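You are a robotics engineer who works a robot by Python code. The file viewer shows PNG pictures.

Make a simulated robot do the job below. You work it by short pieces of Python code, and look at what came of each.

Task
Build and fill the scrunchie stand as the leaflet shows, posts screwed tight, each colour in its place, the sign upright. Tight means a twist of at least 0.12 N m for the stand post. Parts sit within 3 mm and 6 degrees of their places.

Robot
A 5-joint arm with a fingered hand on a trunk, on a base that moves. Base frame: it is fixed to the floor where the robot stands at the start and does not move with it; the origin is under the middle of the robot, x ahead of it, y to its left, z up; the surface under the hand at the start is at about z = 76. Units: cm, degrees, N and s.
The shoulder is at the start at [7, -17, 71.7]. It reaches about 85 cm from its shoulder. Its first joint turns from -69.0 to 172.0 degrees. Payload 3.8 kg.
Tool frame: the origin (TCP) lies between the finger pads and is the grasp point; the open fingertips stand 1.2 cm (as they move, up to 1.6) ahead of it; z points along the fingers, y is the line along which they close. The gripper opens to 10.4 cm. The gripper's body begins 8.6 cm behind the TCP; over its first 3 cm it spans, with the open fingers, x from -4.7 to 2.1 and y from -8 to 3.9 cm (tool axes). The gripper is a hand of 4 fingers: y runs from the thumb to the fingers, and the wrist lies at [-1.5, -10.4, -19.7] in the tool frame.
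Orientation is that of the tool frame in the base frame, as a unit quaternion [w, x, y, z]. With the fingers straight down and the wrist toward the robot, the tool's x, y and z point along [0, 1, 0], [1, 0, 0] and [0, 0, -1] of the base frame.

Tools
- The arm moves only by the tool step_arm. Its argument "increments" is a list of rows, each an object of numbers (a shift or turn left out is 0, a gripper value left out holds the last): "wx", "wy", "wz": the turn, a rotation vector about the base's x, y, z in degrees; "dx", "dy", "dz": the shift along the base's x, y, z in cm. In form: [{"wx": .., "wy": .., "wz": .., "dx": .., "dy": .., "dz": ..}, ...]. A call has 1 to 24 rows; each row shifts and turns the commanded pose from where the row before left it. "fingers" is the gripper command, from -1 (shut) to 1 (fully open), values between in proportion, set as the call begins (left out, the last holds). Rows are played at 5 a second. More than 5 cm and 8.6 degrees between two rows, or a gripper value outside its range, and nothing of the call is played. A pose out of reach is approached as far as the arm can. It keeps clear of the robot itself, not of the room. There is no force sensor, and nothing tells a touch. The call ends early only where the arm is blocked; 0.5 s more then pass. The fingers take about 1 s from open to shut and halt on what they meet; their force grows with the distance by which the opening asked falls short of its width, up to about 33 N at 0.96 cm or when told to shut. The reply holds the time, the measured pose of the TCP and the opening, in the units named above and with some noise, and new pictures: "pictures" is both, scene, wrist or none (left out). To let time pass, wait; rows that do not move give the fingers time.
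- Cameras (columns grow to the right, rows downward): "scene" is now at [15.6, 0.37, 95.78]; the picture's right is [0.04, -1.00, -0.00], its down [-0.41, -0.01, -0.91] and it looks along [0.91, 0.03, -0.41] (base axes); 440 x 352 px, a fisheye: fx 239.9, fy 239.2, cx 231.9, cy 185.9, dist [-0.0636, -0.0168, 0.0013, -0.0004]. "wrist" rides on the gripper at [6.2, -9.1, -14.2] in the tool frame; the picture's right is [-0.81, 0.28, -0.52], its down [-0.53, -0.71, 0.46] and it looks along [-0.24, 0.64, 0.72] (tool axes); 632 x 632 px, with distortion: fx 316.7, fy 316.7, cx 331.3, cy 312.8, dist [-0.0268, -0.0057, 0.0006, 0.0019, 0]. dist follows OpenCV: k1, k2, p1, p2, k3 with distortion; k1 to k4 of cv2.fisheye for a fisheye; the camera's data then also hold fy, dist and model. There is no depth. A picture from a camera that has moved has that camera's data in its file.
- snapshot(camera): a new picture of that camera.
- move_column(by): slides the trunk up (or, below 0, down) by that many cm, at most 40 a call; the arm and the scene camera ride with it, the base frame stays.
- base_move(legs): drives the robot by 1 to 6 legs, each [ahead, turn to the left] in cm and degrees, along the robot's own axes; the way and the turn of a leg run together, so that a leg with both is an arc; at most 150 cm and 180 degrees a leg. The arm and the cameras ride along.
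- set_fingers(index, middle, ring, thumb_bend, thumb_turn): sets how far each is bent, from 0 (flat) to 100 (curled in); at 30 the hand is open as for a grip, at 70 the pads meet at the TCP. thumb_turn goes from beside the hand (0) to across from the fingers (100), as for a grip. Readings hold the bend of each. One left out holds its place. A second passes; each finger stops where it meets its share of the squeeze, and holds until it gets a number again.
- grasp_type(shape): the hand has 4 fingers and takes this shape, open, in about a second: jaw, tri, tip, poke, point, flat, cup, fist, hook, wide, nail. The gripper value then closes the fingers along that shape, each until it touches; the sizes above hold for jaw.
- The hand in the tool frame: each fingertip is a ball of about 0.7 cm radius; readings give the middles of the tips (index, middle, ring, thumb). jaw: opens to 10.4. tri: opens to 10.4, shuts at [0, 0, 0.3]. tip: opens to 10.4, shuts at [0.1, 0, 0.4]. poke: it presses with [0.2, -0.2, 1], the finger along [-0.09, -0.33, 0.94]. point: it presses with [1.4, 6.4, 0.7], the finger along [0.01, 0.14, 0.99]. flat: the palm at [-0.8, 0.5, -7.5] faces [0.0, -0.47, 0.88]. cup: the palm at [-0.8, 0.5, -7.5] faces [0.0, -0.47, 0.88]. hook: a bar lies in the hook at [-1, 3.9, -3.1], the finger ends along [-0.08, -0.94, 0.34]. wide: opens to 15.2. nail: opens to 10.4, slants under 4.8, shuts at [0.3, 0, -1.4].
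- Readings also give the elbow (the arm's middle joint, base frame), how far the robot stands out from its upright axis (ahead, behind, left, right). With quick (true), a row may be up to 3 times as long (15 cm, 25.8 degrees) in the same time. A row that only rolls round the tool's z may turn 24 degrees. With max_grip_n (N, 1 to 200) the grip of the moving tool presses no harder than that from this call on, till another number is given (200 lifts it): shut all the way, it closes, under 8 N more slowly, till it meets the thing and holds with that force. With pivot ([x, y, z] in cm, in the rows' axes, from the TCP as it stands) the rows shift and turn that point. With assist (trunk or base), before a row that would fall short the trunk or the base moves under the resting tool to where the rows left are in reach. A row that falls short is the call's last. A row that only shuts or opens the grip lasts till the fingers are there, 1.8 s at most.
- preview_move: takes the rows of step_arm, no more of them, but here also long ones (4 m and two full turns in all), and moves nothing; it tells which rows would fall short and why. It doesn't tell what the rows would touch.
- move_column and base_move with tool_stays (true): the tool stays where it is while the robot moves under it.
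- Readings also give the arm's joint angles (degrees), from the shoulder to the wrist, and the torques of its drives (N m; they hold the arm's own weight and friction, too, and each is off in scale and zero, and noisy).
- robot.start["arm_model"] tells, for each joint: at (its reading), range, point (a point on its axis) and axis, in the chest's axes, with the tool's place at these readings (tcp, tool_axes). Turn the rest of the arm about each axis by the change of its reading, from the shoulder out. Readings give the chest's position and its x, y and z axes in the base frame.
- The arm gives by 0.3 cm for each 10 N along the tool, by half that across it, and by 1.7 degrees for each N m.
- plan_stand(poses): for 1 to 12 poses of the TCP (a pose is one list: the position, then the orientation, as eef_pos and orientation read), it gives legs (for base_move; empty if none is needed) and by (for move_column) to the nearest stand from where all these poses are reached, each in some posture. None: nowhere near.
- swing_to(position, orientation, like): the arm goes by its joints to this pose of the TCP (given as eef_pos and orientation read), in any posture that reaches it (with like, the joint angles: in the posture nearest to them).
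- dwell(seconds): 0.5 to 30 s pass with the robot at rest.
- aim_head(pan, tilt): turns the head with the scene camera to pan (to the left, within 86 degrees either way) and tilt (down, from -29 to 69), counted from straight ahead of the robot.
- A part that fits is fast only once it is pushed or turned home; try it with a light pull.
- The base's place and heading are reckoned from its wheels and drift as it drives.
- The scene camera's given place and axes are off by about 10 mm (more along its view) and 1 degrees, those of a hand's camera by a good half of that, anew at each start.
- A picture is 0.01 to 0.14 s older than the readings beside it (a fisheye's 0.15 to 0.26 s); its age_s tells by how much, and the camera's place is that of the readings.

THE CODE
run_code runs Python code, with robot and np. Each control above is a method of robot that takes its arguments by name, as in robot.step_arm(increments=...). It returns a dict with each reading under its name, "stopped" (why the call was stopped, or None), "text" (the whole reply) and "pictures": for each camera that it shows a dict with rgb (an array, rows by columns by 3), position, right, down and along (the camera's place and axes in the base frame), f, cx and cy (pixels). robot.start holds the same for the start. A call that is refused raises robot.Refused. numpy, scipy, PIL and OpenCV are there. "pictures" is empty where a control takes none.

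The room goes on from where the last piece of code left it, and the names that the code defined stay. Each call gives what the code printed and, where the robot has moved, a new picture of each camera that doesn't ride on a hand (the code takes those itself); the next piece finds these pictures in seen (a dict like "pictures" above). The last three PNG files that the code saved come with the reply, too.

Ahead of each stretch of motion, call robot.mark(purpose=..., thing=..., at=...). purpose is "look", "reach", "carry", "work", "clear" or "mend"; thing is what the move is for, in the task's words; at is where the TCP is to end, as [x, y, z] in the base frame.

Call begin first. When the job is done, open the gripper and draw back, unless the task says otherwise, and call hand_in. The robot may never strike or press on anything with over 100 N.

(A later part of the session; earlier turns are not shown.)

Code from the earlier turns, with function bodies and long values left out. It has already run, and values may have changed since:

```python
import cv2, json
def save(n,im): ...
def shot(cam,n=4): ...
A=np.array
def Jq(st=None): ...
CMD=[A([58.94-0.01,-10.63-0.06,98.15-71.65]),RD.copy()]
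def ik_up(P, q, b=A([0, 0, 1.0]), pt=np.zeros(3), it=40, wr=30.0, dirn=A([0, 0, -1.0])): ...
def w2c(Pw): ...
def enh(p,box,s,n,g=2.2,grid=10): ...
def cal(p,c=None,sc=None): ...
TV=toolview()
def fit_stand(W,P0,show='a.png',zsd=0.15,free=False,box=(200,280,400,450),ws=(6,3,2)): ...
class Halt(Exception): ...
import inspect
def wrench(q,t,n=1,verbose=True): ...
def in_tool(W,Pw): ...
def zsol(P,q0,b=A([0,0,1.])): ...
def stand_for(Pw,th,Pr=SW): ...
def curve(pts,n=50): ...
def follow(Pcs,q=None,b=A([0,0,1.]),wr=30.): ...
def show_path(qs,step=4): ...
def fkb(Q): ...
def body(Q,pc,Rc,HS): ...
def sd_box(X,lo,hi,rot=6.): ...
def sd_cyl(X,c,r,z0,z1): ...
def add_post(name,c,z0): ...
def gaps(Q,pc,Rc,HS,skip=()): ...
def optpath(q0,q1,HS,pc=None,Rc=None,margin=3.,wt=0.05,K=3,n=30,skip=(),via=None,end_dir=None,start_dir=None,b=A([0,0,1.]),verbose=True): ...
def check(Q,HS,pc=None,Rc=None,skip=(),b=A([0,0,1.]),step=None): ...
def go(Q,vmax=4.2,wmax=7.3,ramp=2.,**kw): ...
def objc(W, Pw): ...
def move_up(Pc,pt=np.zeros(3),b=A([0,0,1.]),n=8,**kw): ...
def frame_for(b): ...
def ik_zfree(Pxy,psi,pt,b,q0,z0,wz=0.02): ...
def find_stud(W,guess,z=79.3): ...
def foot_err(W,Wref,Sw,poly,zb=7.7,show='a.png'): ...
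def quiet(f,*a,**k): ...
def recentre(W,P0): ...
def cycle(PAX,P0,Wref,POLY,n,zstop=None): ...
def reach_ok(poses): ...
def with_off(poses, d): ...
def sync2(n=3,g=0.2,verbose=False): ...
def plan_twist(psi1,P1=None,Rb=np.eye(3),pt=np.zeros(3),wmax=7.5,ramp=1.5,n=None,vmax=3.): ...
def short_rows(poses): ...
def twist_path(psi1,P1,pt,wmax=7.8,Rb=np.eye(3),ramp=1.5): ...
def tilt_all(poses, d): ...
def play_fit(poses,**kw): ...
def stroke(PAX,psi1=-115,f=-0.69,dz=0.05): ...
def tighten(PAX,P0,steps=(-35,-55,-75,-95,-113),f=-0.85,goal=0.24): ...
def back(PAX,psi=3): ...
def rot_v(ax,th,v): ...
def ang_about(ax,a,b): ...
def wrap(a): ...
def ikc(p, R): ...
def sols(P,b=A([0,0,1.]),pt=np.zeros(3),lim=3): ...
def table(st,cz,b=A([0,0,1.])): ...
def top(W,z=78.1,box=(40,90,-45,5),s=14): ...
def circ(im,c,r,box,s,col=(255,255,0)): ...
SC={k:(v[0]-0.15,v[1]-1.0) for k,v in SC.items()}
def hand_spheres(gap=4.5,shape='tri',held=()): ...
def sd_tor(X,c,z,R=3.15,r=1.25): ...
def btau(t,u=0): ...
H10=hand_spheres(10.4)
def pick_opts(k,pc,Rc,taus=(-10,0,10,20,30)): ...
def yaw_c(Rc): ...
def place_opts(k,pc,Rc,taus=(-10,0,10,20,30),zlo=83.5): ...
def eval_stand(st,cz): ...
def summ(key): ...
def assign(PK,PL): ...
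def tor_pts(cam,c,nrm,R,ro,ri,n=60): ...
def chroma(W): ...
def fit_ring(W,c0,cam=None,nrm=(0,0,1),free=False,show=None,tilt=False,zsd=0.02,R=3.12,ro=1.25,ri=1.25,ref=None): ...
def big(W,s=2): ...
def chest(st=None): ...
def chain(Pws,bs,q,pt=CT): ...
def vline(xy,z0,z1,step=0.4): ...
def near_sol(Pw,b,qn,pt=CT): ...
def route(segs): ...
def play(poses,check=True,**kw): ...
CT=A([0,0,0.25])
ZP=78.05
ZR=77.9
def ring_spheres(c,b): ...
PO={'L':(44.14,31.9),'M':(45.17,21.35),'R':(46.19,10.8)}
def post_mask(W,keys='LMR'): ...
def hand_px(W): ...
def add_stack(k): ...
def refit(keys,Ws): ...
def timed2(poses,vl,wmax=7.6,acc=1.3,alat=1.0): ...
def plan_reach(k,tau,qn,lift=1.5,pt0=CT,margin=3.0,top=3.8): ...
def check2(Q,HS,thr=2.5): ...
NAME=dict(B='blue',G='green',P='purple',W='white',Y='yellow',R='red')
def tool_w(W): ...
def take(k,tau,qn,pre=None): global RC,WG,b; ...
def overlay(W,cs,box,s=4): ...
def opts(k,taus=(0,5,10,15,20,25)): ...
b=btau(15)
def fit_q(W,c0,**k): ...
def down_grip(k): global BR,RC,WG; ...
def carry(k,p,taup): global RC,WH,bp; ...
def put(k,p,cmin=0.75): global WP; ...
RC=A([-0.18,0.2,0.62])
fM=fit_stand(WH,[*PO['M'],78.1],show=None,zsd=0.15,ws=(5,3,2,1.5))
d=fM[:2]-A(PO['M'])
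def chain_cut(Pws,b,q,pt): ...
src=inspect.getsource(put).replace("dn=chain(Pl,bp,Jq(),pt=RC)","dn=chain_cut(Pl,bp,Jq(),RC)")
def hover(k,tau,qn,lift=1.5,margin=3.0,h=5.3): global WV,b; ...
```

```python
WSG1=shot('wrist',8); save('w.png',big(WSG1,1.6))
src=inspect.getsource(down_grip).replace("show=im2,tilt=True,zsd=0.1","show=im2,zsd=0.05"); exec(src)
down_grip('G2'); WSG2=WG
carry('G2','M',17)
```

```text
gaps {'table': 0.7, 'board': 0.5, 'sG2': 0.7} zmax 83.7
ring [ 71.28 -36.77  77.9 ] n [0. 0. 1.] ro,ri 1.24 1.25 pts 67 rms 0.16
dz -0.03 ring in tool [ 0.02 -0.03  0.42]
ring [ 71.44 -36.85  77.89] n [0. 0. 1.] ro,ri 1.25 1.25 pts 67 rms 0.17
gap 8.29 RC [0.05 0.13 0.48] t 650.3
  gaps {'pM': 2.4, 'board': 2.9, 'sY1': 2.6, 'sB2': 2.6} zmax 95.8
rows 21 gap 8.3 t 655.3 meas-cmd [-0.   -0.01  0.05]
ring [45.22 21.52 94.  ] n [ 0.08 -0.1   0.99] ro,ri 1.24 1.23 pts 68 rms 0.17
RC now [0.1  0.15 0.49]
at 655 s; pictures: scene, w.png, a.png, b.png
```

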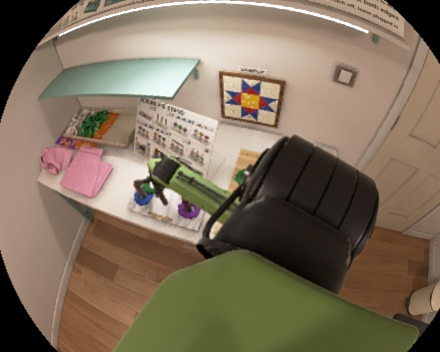

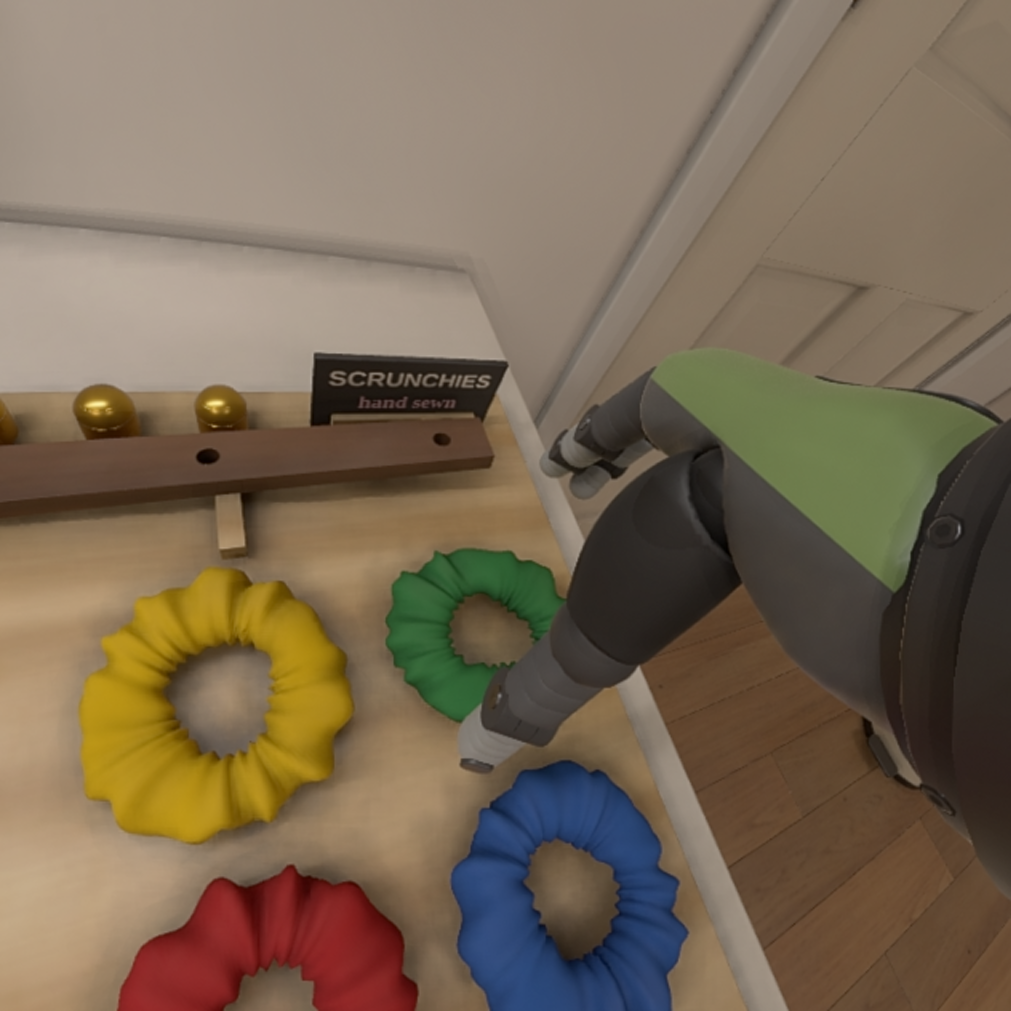

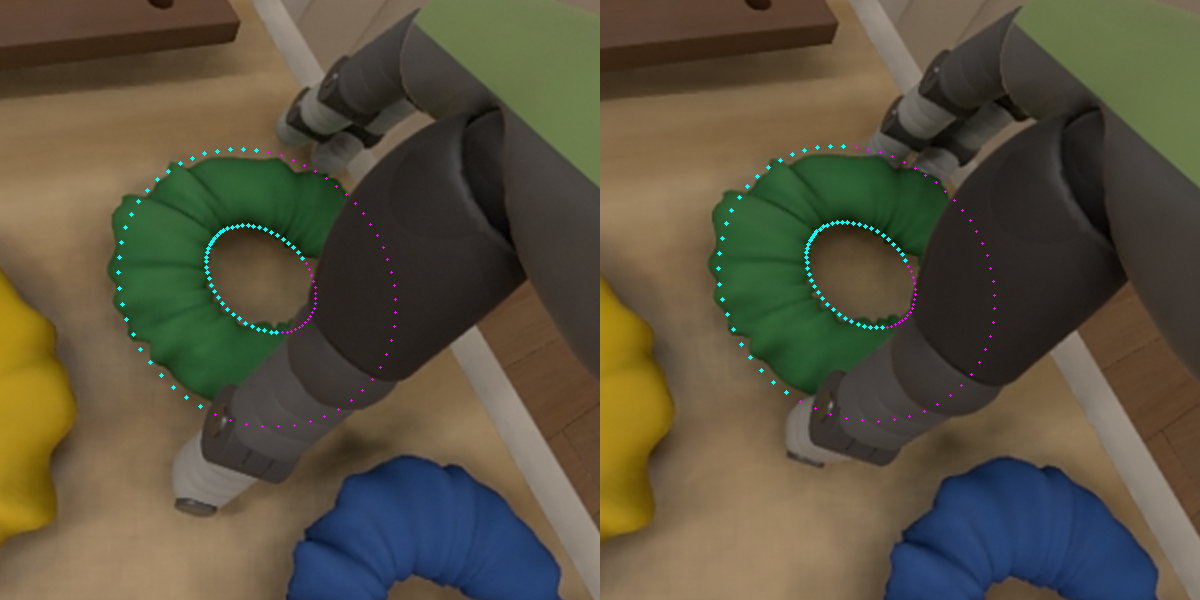

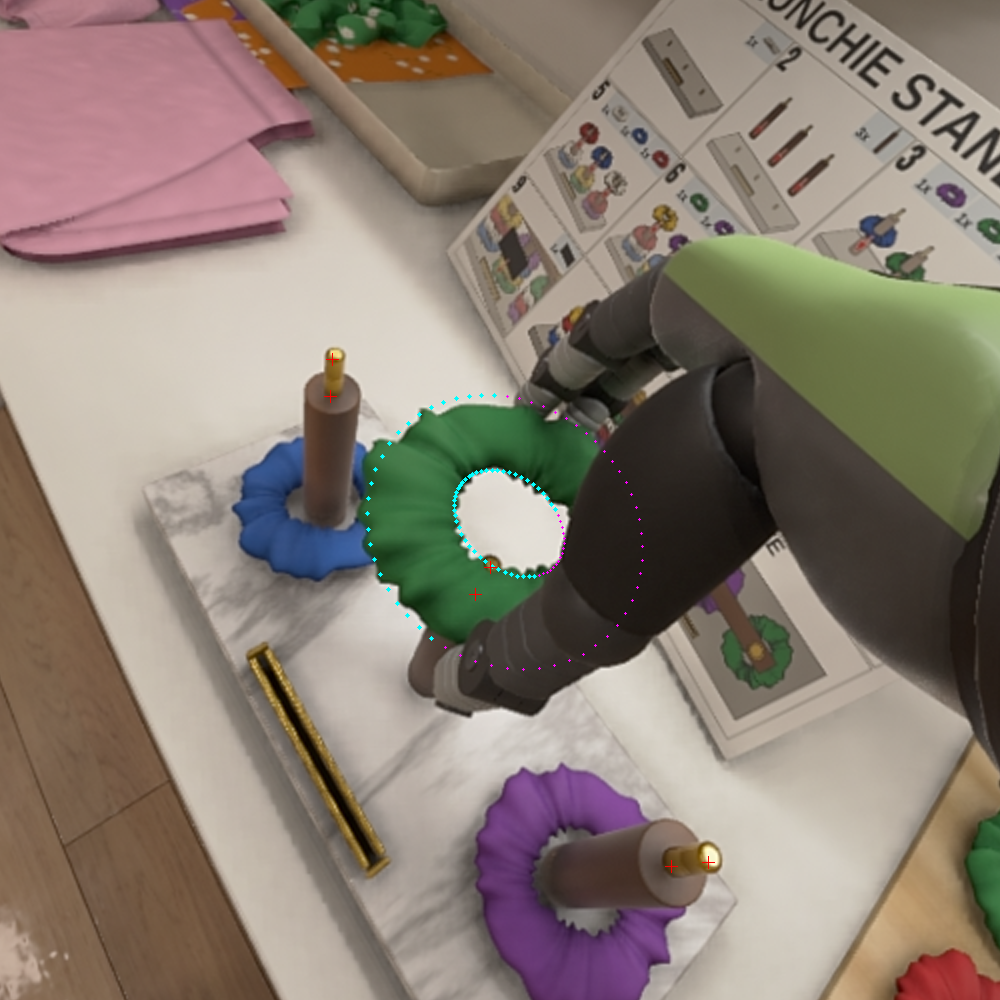

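```python
PO['L']=(44.05,31.87); PO['R']=(46.22,10.88); PO['M']=(45.15,21.38)
put('G2','M')
for k in ('W2','W1','Y2','Y1','R1','R2'): opts(k,(5,10,15,20))
```

```text
release z 82.85 rest 79.25 yaw 44
gap 8.27 dz -0.03 F [ 0.6 -1.2 -0.8]
ring [44.96 21.48 79.21] n [0. 0. 1.] ro,ri 1.24 1.25 pts 36 rms 0.19
off post [-0.19  0.1 ] t 662.2
W2 tau 5 yaw -65 [-48.  25.  86. -69. 160.] 0.72 sY2 0.0
W2 tau 5 yaw 73 [-53.  31.  52.  38.  39.] 0.62 sY2 -0.2
W2 tau 10 yaw 66 [-51.  30.  48.  41.  47.] 0.65 sY2 0.3
W2 tau 15 yaw 59 [-49.  30.  43.  45.  55.] 0.69 sY2 0.9
W2 tau 20 yaw 53 [-46.  29.  36.  51.  61.] 0.76 sB2 1.1
W1 tau 5 yaw -89 [   1.   13.   66. -102.  166.] 0.67 sP2 -0.4
W1 tau 5 yaw 58 [-32.  23.  86. -20.  42.] 0.61 sP2 2.0
W1 tau 10 yaw 52 [-32.  24.  85. -17.  50.] 0.62 sR1 1.7
W1 tau 15 yaw 48 [-32.  24.  83. -14.  56.] 0.65 sR1 1.1
W1 tau 20 yaw 44 [-33.  24.  81.  -9.  62.] 0.68 sR1 0.7
W1 tau 20 yaw -113 [   7.   11.   55. -102. -166.] 0.72 sP2 0.4
Y2 tau 5 yaw -69 [-35.  22.  88. -84. 158.] 0.69 sW2 -0.6
Y2 tau 5 yaw 72 [-52.  32.  72.  17.  41.] 0.58 sP2 -0.0
Y2 tau 10 yaw -78 [-34.  21.  87. -86. 168.] 0.71 sW2 -0.6
Y2 tau 10 yaw 66 [-51.  32.  69.  20.  49.] 0.6 sP2 0.4
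Y2 tau 15 yaw 60 [-50.  31.  66.  24.  56.] 0.63 sP2 0.8
Y2 tau 20 yaw 55 [-49.  31.  62.  28.  62.] 0.66 sP2 1.3
Y1 tau 5 yaw -26 [-31.  39.  63. -44. 124.] 0.29 sR2 1.0
Y1 tau 5 yaw 36 [-32.  41.  43.  14.  75.] 0.43 sR2 1.0
Y1 tau 10 yaw -37 [-29.  38.  63. -48. 135.] 0.33 sR2 2.1
Y1 tau 10 yaw 31 [-31.  41.  39.  18.  81.] 0.49 sR2 0.5
Y1 tau 15 yaw -50 [-27.  37.  62. -53. 147.] 0.36 sR2 3.0
Y1 tau 15 yaw 27 [-29.  40.  33.  23.  86.] 0.63 sR2 0.2
Y1 tau 20 yaw -63 [-24.  36.  60. -59. 158.] 0.39 sR2 3.9
Y1 tau 20 yaw 23 [-25.  39.  26.  30.  90.] 0.89 sR2 -0.1
R1 tau 5 yaw -80 [  9.  21.  50. -91. 152.] 0.46 sW1 4.5
R1 tau 5 yaw 43 [-25.  31.  75. -21.  59.] 0.48 sG1 0.7
R1 tau 10 yaw -89 [ 10.  21.  47. -91. 162.] 0.48 sW1 3.7
R1 tau 10 yaw 38 [-25.  31.  74. -18.  66.] 0.51 sG1 0.3
R1 tau 15 yaw 35 [-26.  31.  72. -14.  72.] 0.55 sG1 -0.0
R1 tau 20 yaw 33 [-26.  32.  69.  -8.  77.] 0.6 sG1 -0.3
R2 tau 5 yaw -49 [-34.  32.  79. -69. 142.] 0.5 sB2 0.6
R2 tau 5 yaw 61 [-44.  38.  58.  20.  56.] 0.56 sB2 1.4
R2 tau 10 yaw -59 [-33.  31.  79. -71. 152.] 0.52 sB2 -0.1
R2 tau 10 yaw 55 [-43.  38.  55.  23.  63.] 0.59 sY1 1.8
R2 tau 15 yaw -69 [-31.  29.  77. -75. 162.] 0.56 sB2 -0.5
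R2 tau 15 yaw 49 [-42.  37.  51.  27.  69.] 0.64 sY1 1.1
R2 tau 20 yaw 44 [-40.  36.  46.  32.  75.] 0.72 sY1 0.5
at 662 s; pictures: scene, c.png
```

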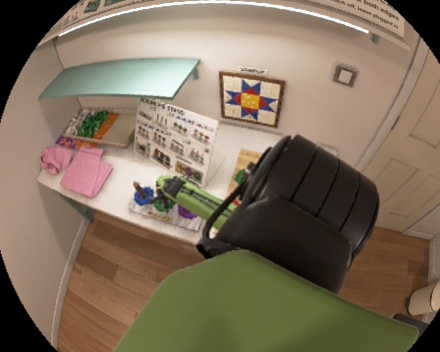

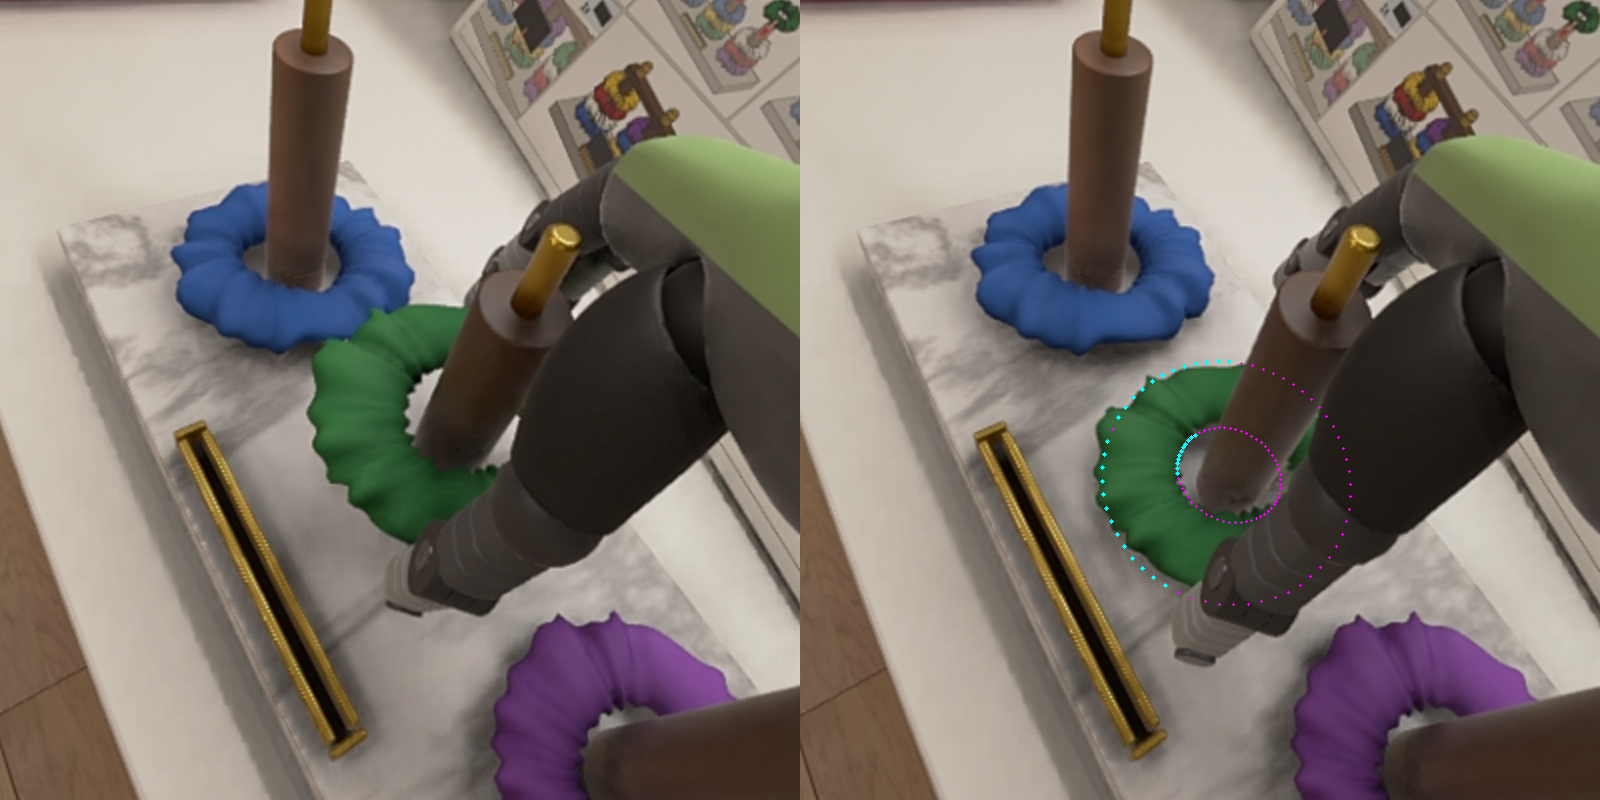

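```python
WSL1=WP
hover('W1',12,[-32,24,85,-17,50]); down_grip('W1'); carry('W1','L',17)
```

```text
gaps {'pM': 1.8} zmax 90.1
  slack 0.0 len 32
ring [47.1  -6.94 77.9 ] n [-0. -0.  1.] ro,ri 1.29 1.27 pts 83 rms 0.18
rows 13 t 665.6 shift [-0.   -0.04] meas-cmd [-0.01 -0.03 -0.01]
  gaps {'table': 0.7, 'board': 0.3, 'sW1': 0.7} zmax 83.7
ring [47.21 -7.05 77.9 ] n [-0. -0.  1.] ro,ri 1.3 1.24 pts 68 rms 0.17
dz -0.13 ring in tool [-0.18 -0.07  0.35]
ring [47.32 -7.13 77.93] n [-0. -0.  1.] ro,ri 1.32 1.22 pts 63 rms 0.18
gap 8.1 RC [-0.28 -0.05  0.31] t 668.1
  gaps {'pL': 2.5, 'board': 3.0, 'sR1': 2.7, 'sP2': 2.7} zmax 96.9
rows 15 gap 8.16 t 671.8 meas-cmd [-0.25  0.14  0.06]
ring [44.15 32.42 93.98] n [ 0.07 -0.06  1.  ] ro,ri 1.25 1.25 pts 6 rms 0.09
RC now [-0.17  0.26  0.33]
at 672 s; pictures: scene, a.png, b.png
```

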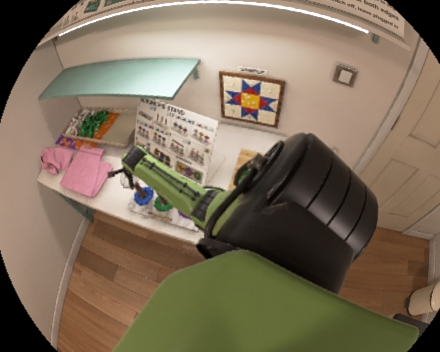

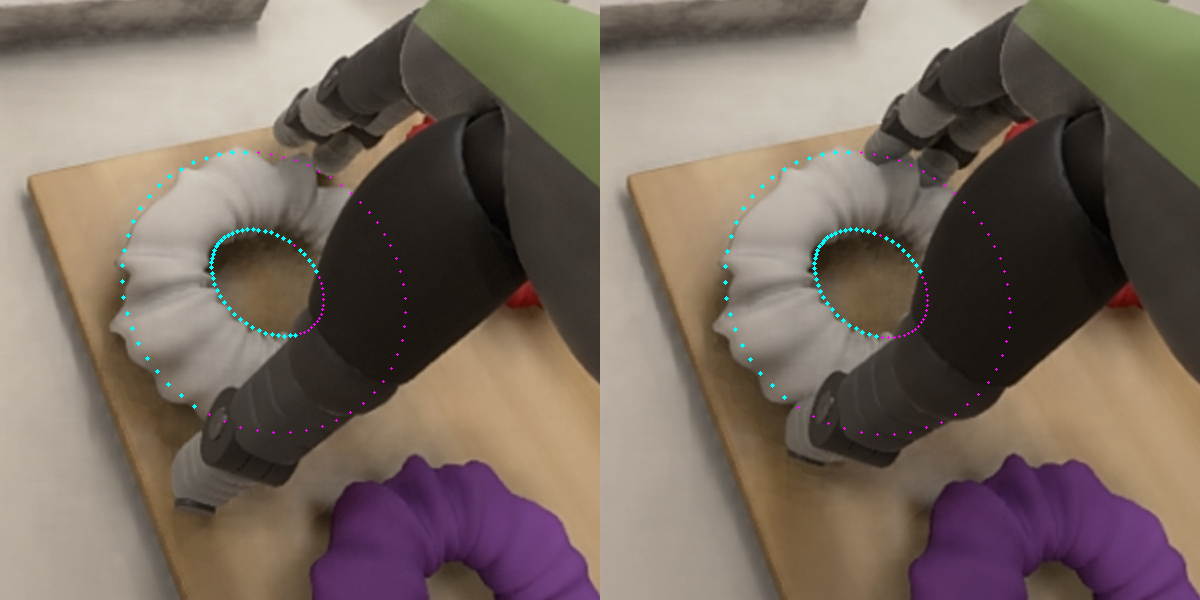

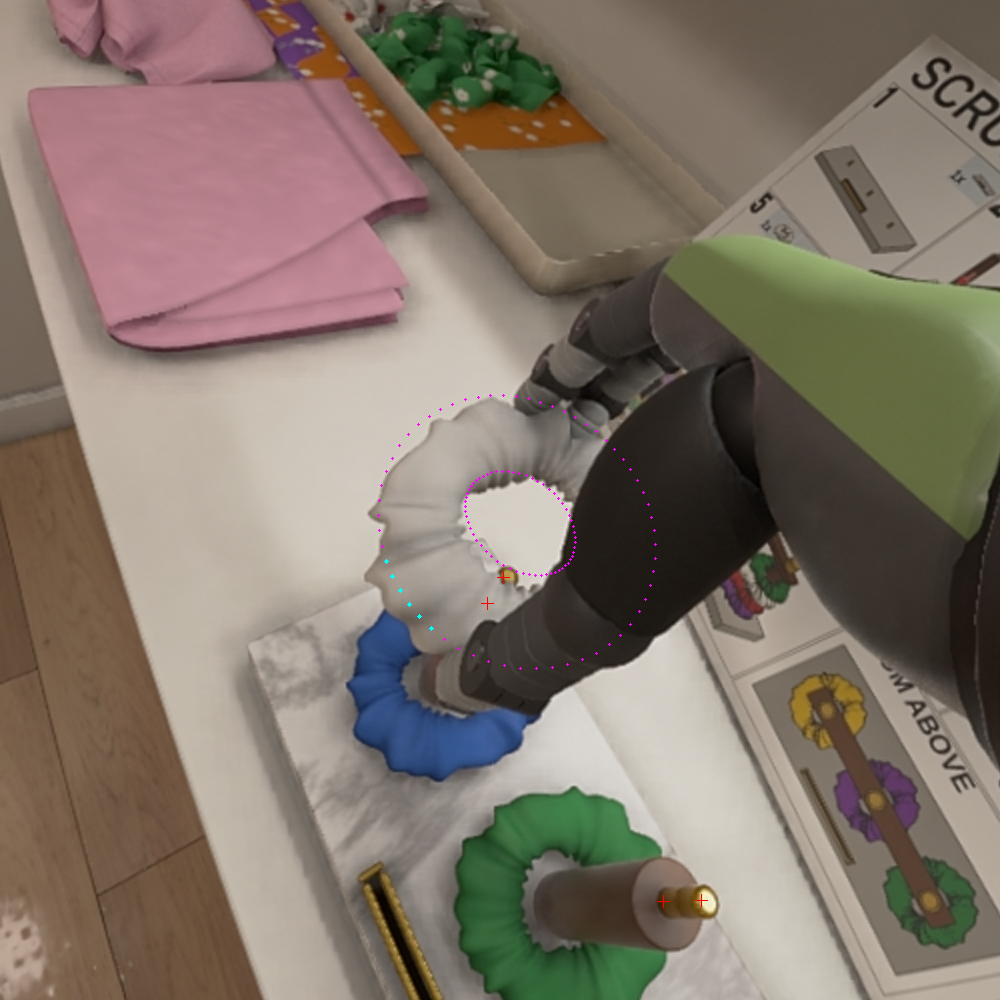

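```python
def norm_rc(RC):
    v=A(RC)-TV['position']; r_=TV['position']+v*(0.38-TV['position'][2])/v[2]; return A([0.75*r_[0],0.5*r_[1]+0.02,0.38])
RC=norm_rc(RC); print(RC); put('W1','L')
hover('R2',12,[-43,38,55,23,63]); down_grip('R2'); RC=norm_rc(RC); carry('R2','R',20)
```

```text
[-0.23663503  0.01760786  0.38      ]
release z 83.37 rest 81.55 yaw 48
gap 8.16 dz 0.01 F [-0.3  0.3  0.2]
ring [43.8  31.92 81.55] n [0. 0. 1.] ro,ri 1.25 1.25 pts 15 rms 0.06
off post [-0.25  0.05] t 675.6
  gaps {'pL': 2.0, 'kL': 2.2} zmax 91.8
  slack 0.0 len 65
ring [ 59.78 -27.08  77.9 ] n [0. 0. 1.] ro,ri 1.22 1.26 pts 80 rms 0.19
rows 20 t 680.1 shift [0.03 0.02] meas-cmd [0.17 0.01 0.1 ]
  gaps {'table': 0.7, 'board': 0.3, 'sR2': 0.7} zmax 83.7
ring [ 59.73 -27.14  77.9 ] n [-0.  0.  1.] ro,ri 1.24 1.25 pts 64 rms 0.17
dz -0.04 ring in tool [ 0.04 -0.23  0.46]
ring [ 59.67 -26.87  77.89] n [-0.  0.  1.] ro,ri 1.25 1.25 pts 62 rms 0.17
gap 8.5 RC [0.01 0.03 0.54] t 683.5
  gaps {'pR': 2.3, 'board': 3.0, 'sY1': 2.6, 'sB2': 2.6, 'sY2': 2.6} zmax 95.2
rows 16 gap 8.37 t 687.2 meas-cmd [0.01 0.02 0.06]
ring [46.21 10.96 94.  ] n [ 0.08 -0.12  0.99] ro,ri 1.23 1.23 pts 62 rms 0.21
RC now [0.14 0.06 0.4 ]
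at 687 s; pictures: scene, c.png, a.png, b.png
```

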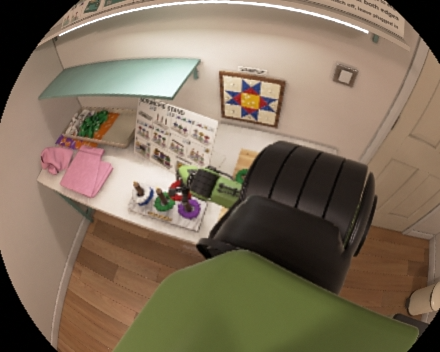

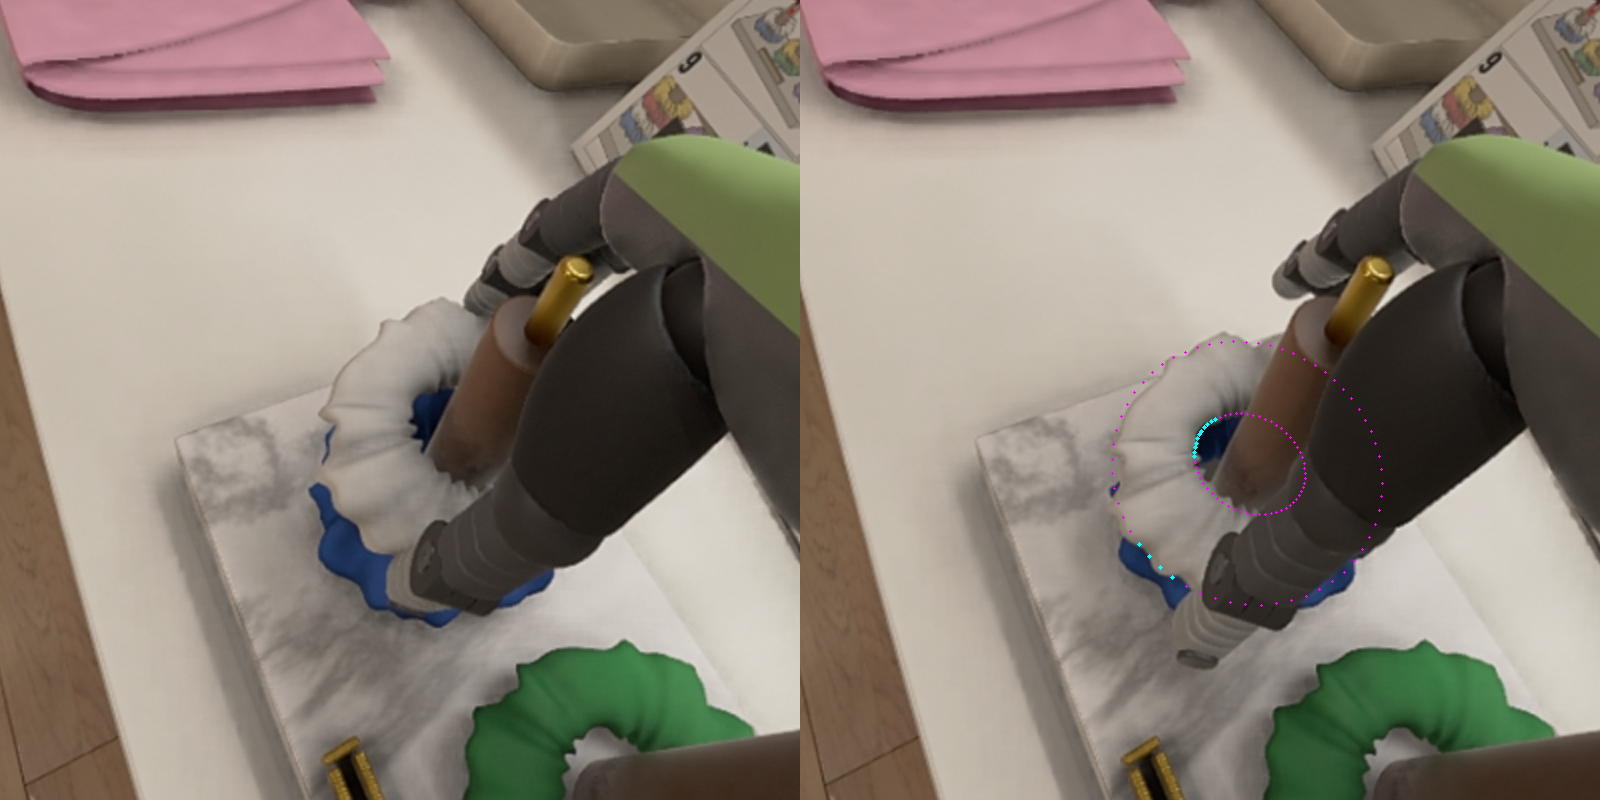

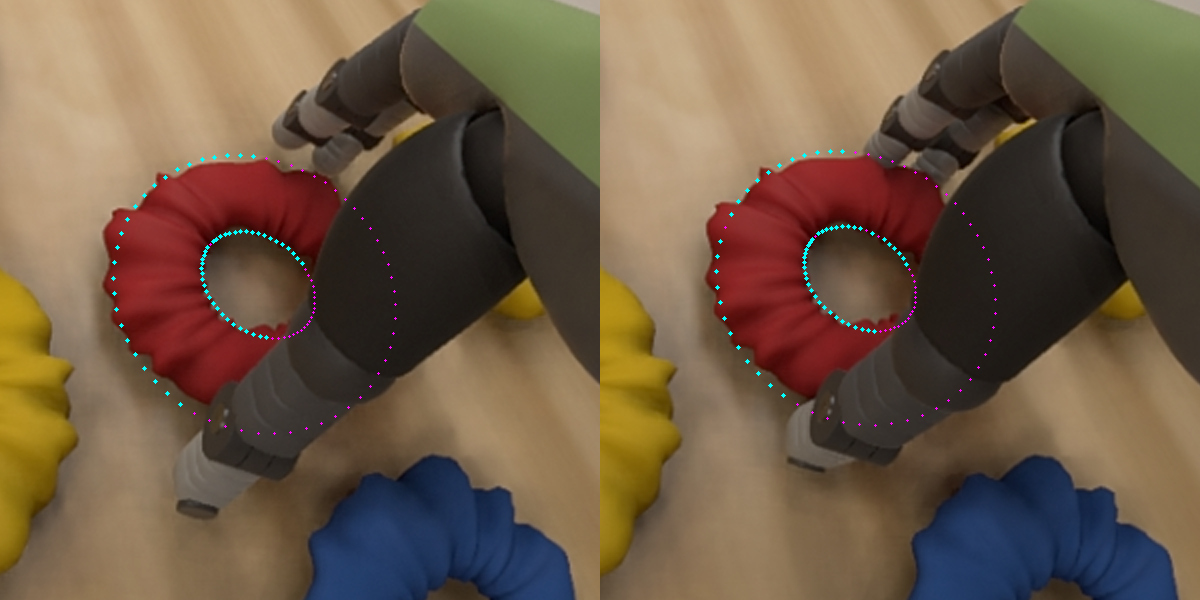

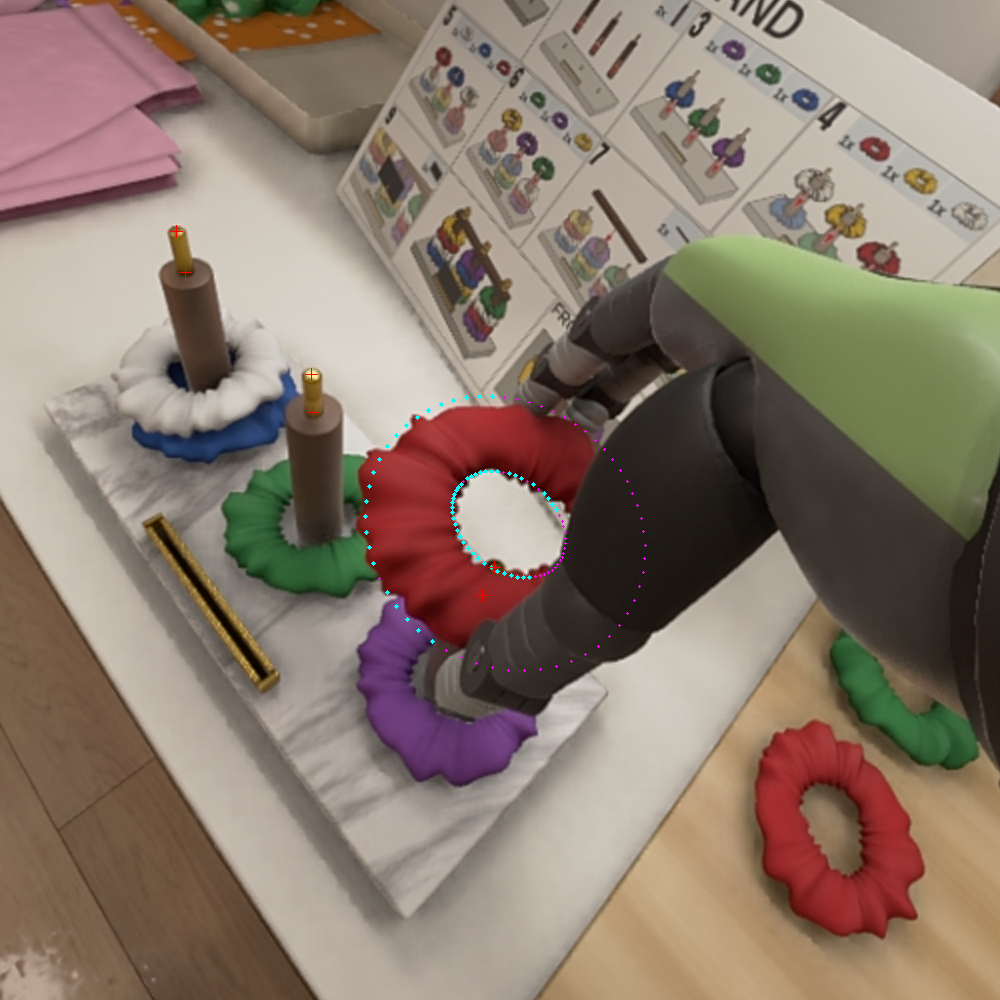

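```python
put('R2','R'); opts('Y1',(5,10,12,15))
hover('Y1',10,[-31,41,39,18,81]); WSG3=WV; down_grip('Y1'); RC=norm_rc(RC); carry('Y1','M',17)
```

```text
release z 82.1 rest 81.55 yaw 39
gap 8.4 dz 0.04 F [-0.9 -0.3 -2.1]
ring [45.92 10.83 81.51] n [0. 0. 1.] ro,ri 1.24 1.25 pts 35 rms 0.19
off post [-0.3  -0.05] t 690.6
Y1 tau 5 yaw -26 [-31.  39.  63. -44. 124.] 0.29 bar 2.0
Y1 tau 5 yaw 36 [-32.  41.  43.  14.  75.] 0.43 bar 1.8
Y1 tau 10 yaw -37 [-29.  38.  63. -48. 135.] 0.33 bar 2.7
Y1 tau 10 yaw 31 [-31.  41.  39.  18.  81.] 0.49 bar 1.5
Y1 tau 12 yaw -42 [-29.  38.  62. -50. 140.] 0.33 bar 3.2
Y1 tau 12 yaw 29 [-30.  40.  37.  20.  83.] 0.53 bar 1.5
Y1 tau 15 yaw -50 [-27.  37.  62. -53. 147.] 0.36 bar 3.8
Y1 tau 15 yaw 27 [-29.  40.  33.  23.  86.] 0.63 bar 1.4
  gaps {'pR': 1.5, 'kR': 1.3} zmax 84.6
  slack 0.0 len 44
ring [ 70.04 -26.07  77.9 ] n [-0. -0.  1.] ro,ri 1.31 1.27 pts 82 rms 0.16
rows 15 t 694.0 shift [-0.08  0.13] meas-cmd [ 0.11 -0.03 -0.03]
  gaps {'table': 0.7, 'board': 0.3, 'sY1': 0.7} zmax 83.7
ring [ 70.01 -26.19  77.9 ] n [-0.  0.  1.] ro,ri 1.32 1.27 pts 60 rms 0.15
dz -0.08 ring in tool [-0.34 -0.15  0.41]
ring [ 69.81 -26.31  77.92] n [-0. -0.  1.] ro,ri 1.31 1.28 pts 56 rms 0.15
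gap 8.68 RC [-0.32 -0.4   0.39] t 696.8
  gaps {'pM': 2.4, 'board': 2.9} zmax 95.8
rows 19 gap 8.2 t 701.2 meas-cmd [-0.13  0.02 -0.2 ]
ring [45.22 21.4  93.74] n [ 0.08 -0.1   0.99] ro,ri 1.27 1.22 pts 59 rms 0.22
RC now [-0.28 -0.13  0.35]
at 701 s; pictures: scene, c.png, a.png, b.png
```

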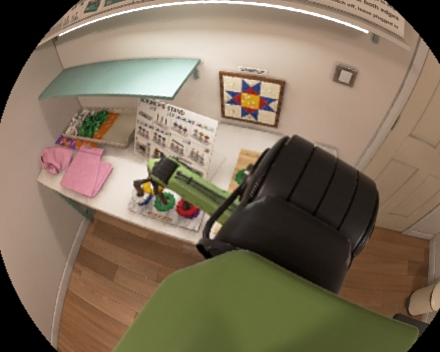

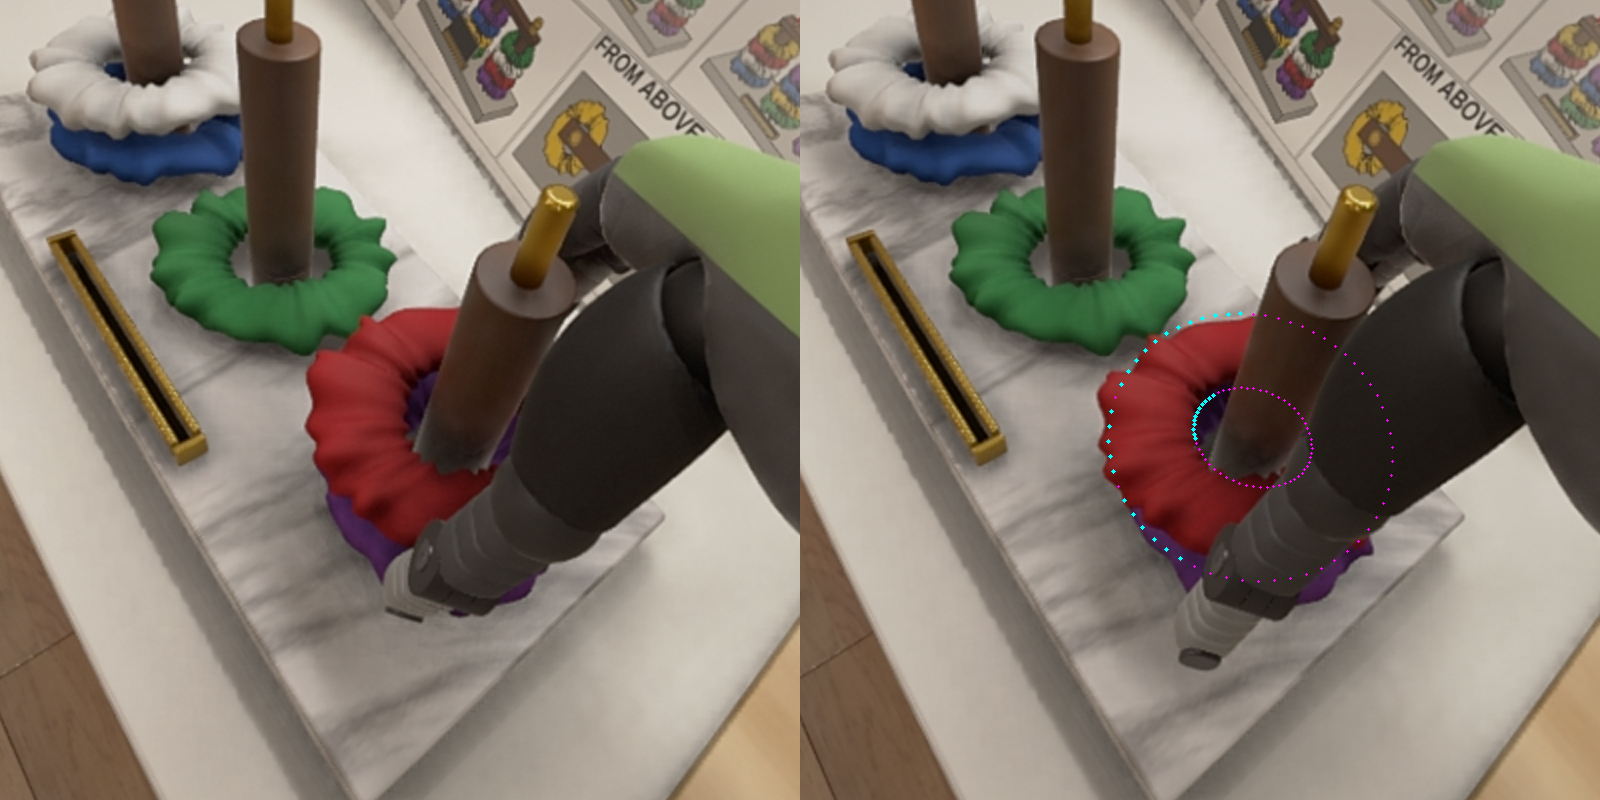

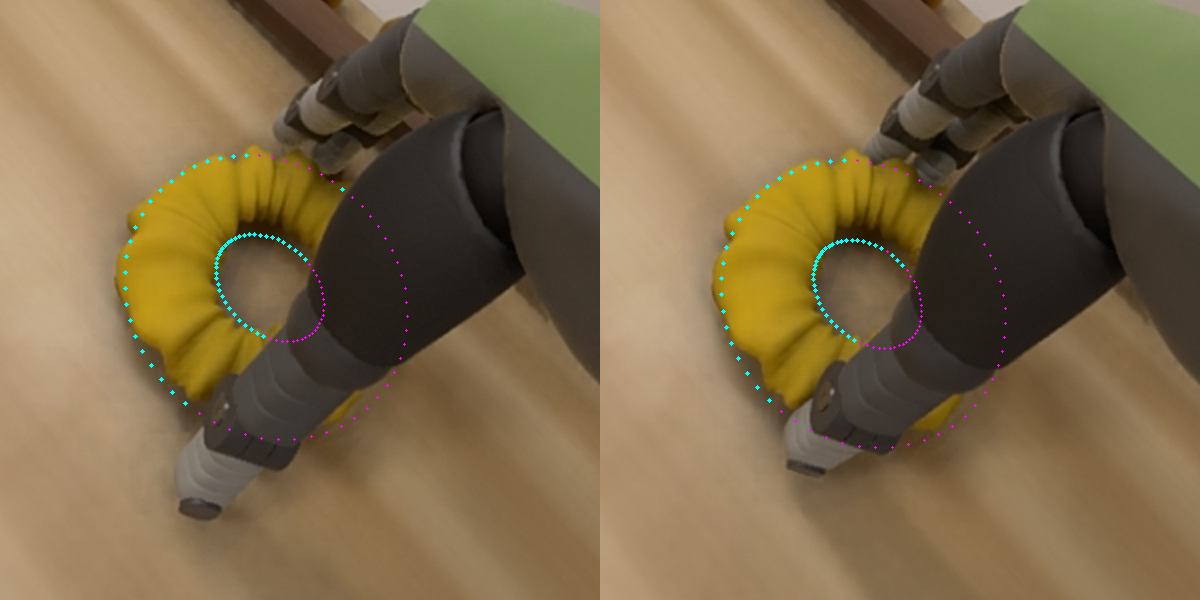

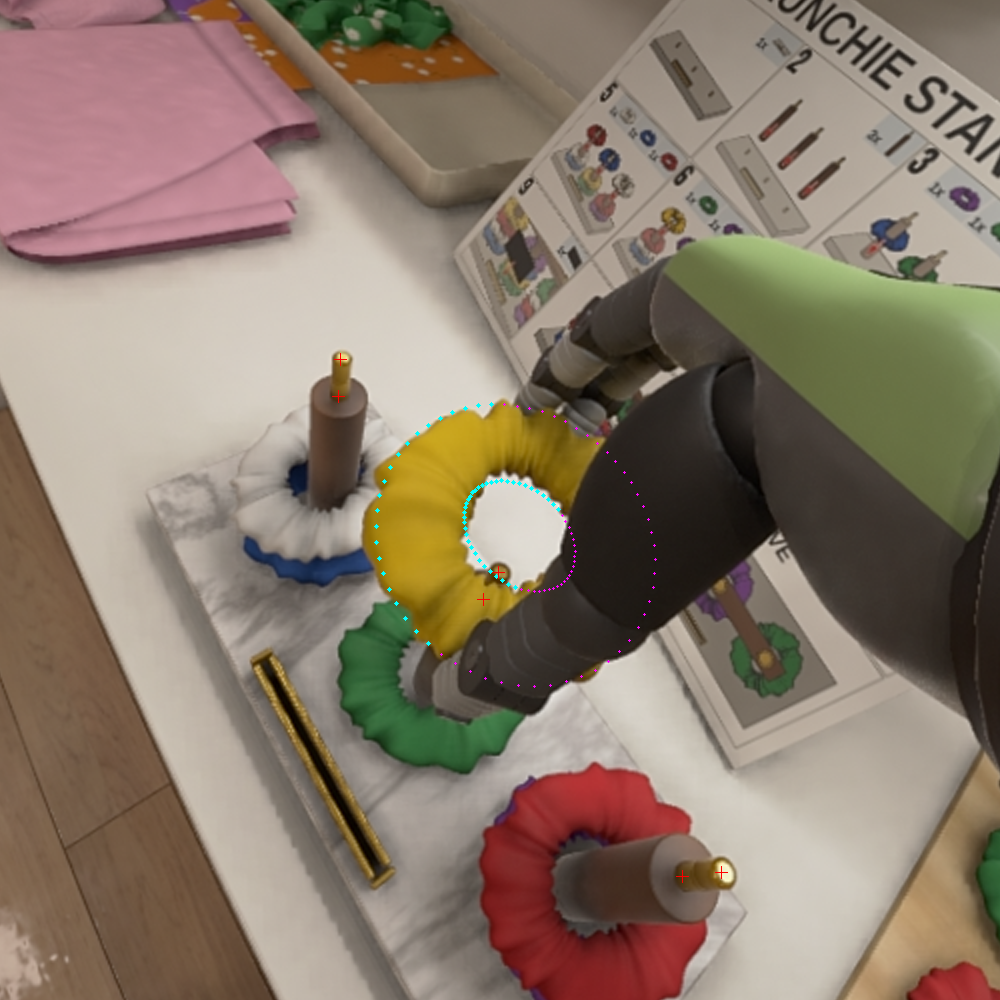

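```python
put('Y1','M'); W=shot('wrist',6); W['pm']=True
def ring_overlay(W,items,box,s=4,n='a.png'):
    x0,y0,x1,y1=box; im=enh(W,box,s,n,g=1.3,grid=0)
    for c_,col in items:
        U,_,_,_=tor_pts(cal(W),A(c_),[0,0,1.],3.12,1.25,1.25,n=70)
        for u in U: cv2.circle(im,(int((u[0]-x0+.5)*s),int((u[1]-y0+.5)*s)),1,col,-1)
    save(n,im); return im
ring_overlay(W,[([*PO['L'],79.25],(0,255,255)),([*PO['L'],81.55],(255,0,255))],(160,190,340,360),6)
for k in ('R1','B2','W2'): opts(k,(5,10,15))
```

```text
release z 83.11 rest 81.55 yaw 44
gap 8.19 dz -0.13 F [ 0.2 -2.1 -3.2]
ring [44.72 21.25 81.58] n [0. 0. 1.] ro,ri 1.28 1.28 pts 33 rms 0.14
off post [-0.43 -0.13] t 704.5
R1 tau 5 yaw -80 [  9.  21.  50. -91. 152.] 0.46 leaf 5.6
R1 tau 5 yaw 43 [-25.  31.  75. -21.  59.] 0.48 sG1 0.7
R1 tau 10 yaw -89 [ 10.  21.  47. -91. 162.] 0.48 sP2 4.7
R1 tau 10 yaw 38 [-25.  31.  74. -18.  66.] 0.51 sG1 0.3
R1 tau 15 yaw 35 [-26.  31.  72. -14.  72.] 0.55 sG1 -0.0
B2 tau 5 yaw -47 [-45.  34.  75. -54. 148.] 0.58 sW2 3.0
B2 tau 5 yaw 59 [-41.  36.  33.  42.  54.] 0.74 sW2 3.0
B2 tau 10 yaw -56 [-45.  33.  75. -56. 157.] 0.6 sW2 3.8
B2 tau 10 yaw 51 [-39.  35.  28.  45.  63.] 0.84 sW2 2.2
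B2 tau 15 yaw -65 [-43.  32.  74. -59. 166.] 0.63 sW2 4.2
B2 tau 15 yaw 43 [-35.  34.  20.  50.  70.] 1.22 sW2 1.4
W2 tau 5 yaw -65 [-48.  25.  86. -69. 160.] 0.72 sY2 0.0
W2 tau 5 yaw 73 [-53.  31.  52.  38.  39.] 0.62 sY2 -0.2
W2 tau 10 yaw 66 [-51.  30.  48.  41.  47.] 0.65 sY2 0.3
W2 tau 15 yaw 59 [-49.  30.  43.  45.  55.] 0.69 sY2 0.9
at 704 s; pictures: scene, c.png, a.png
```

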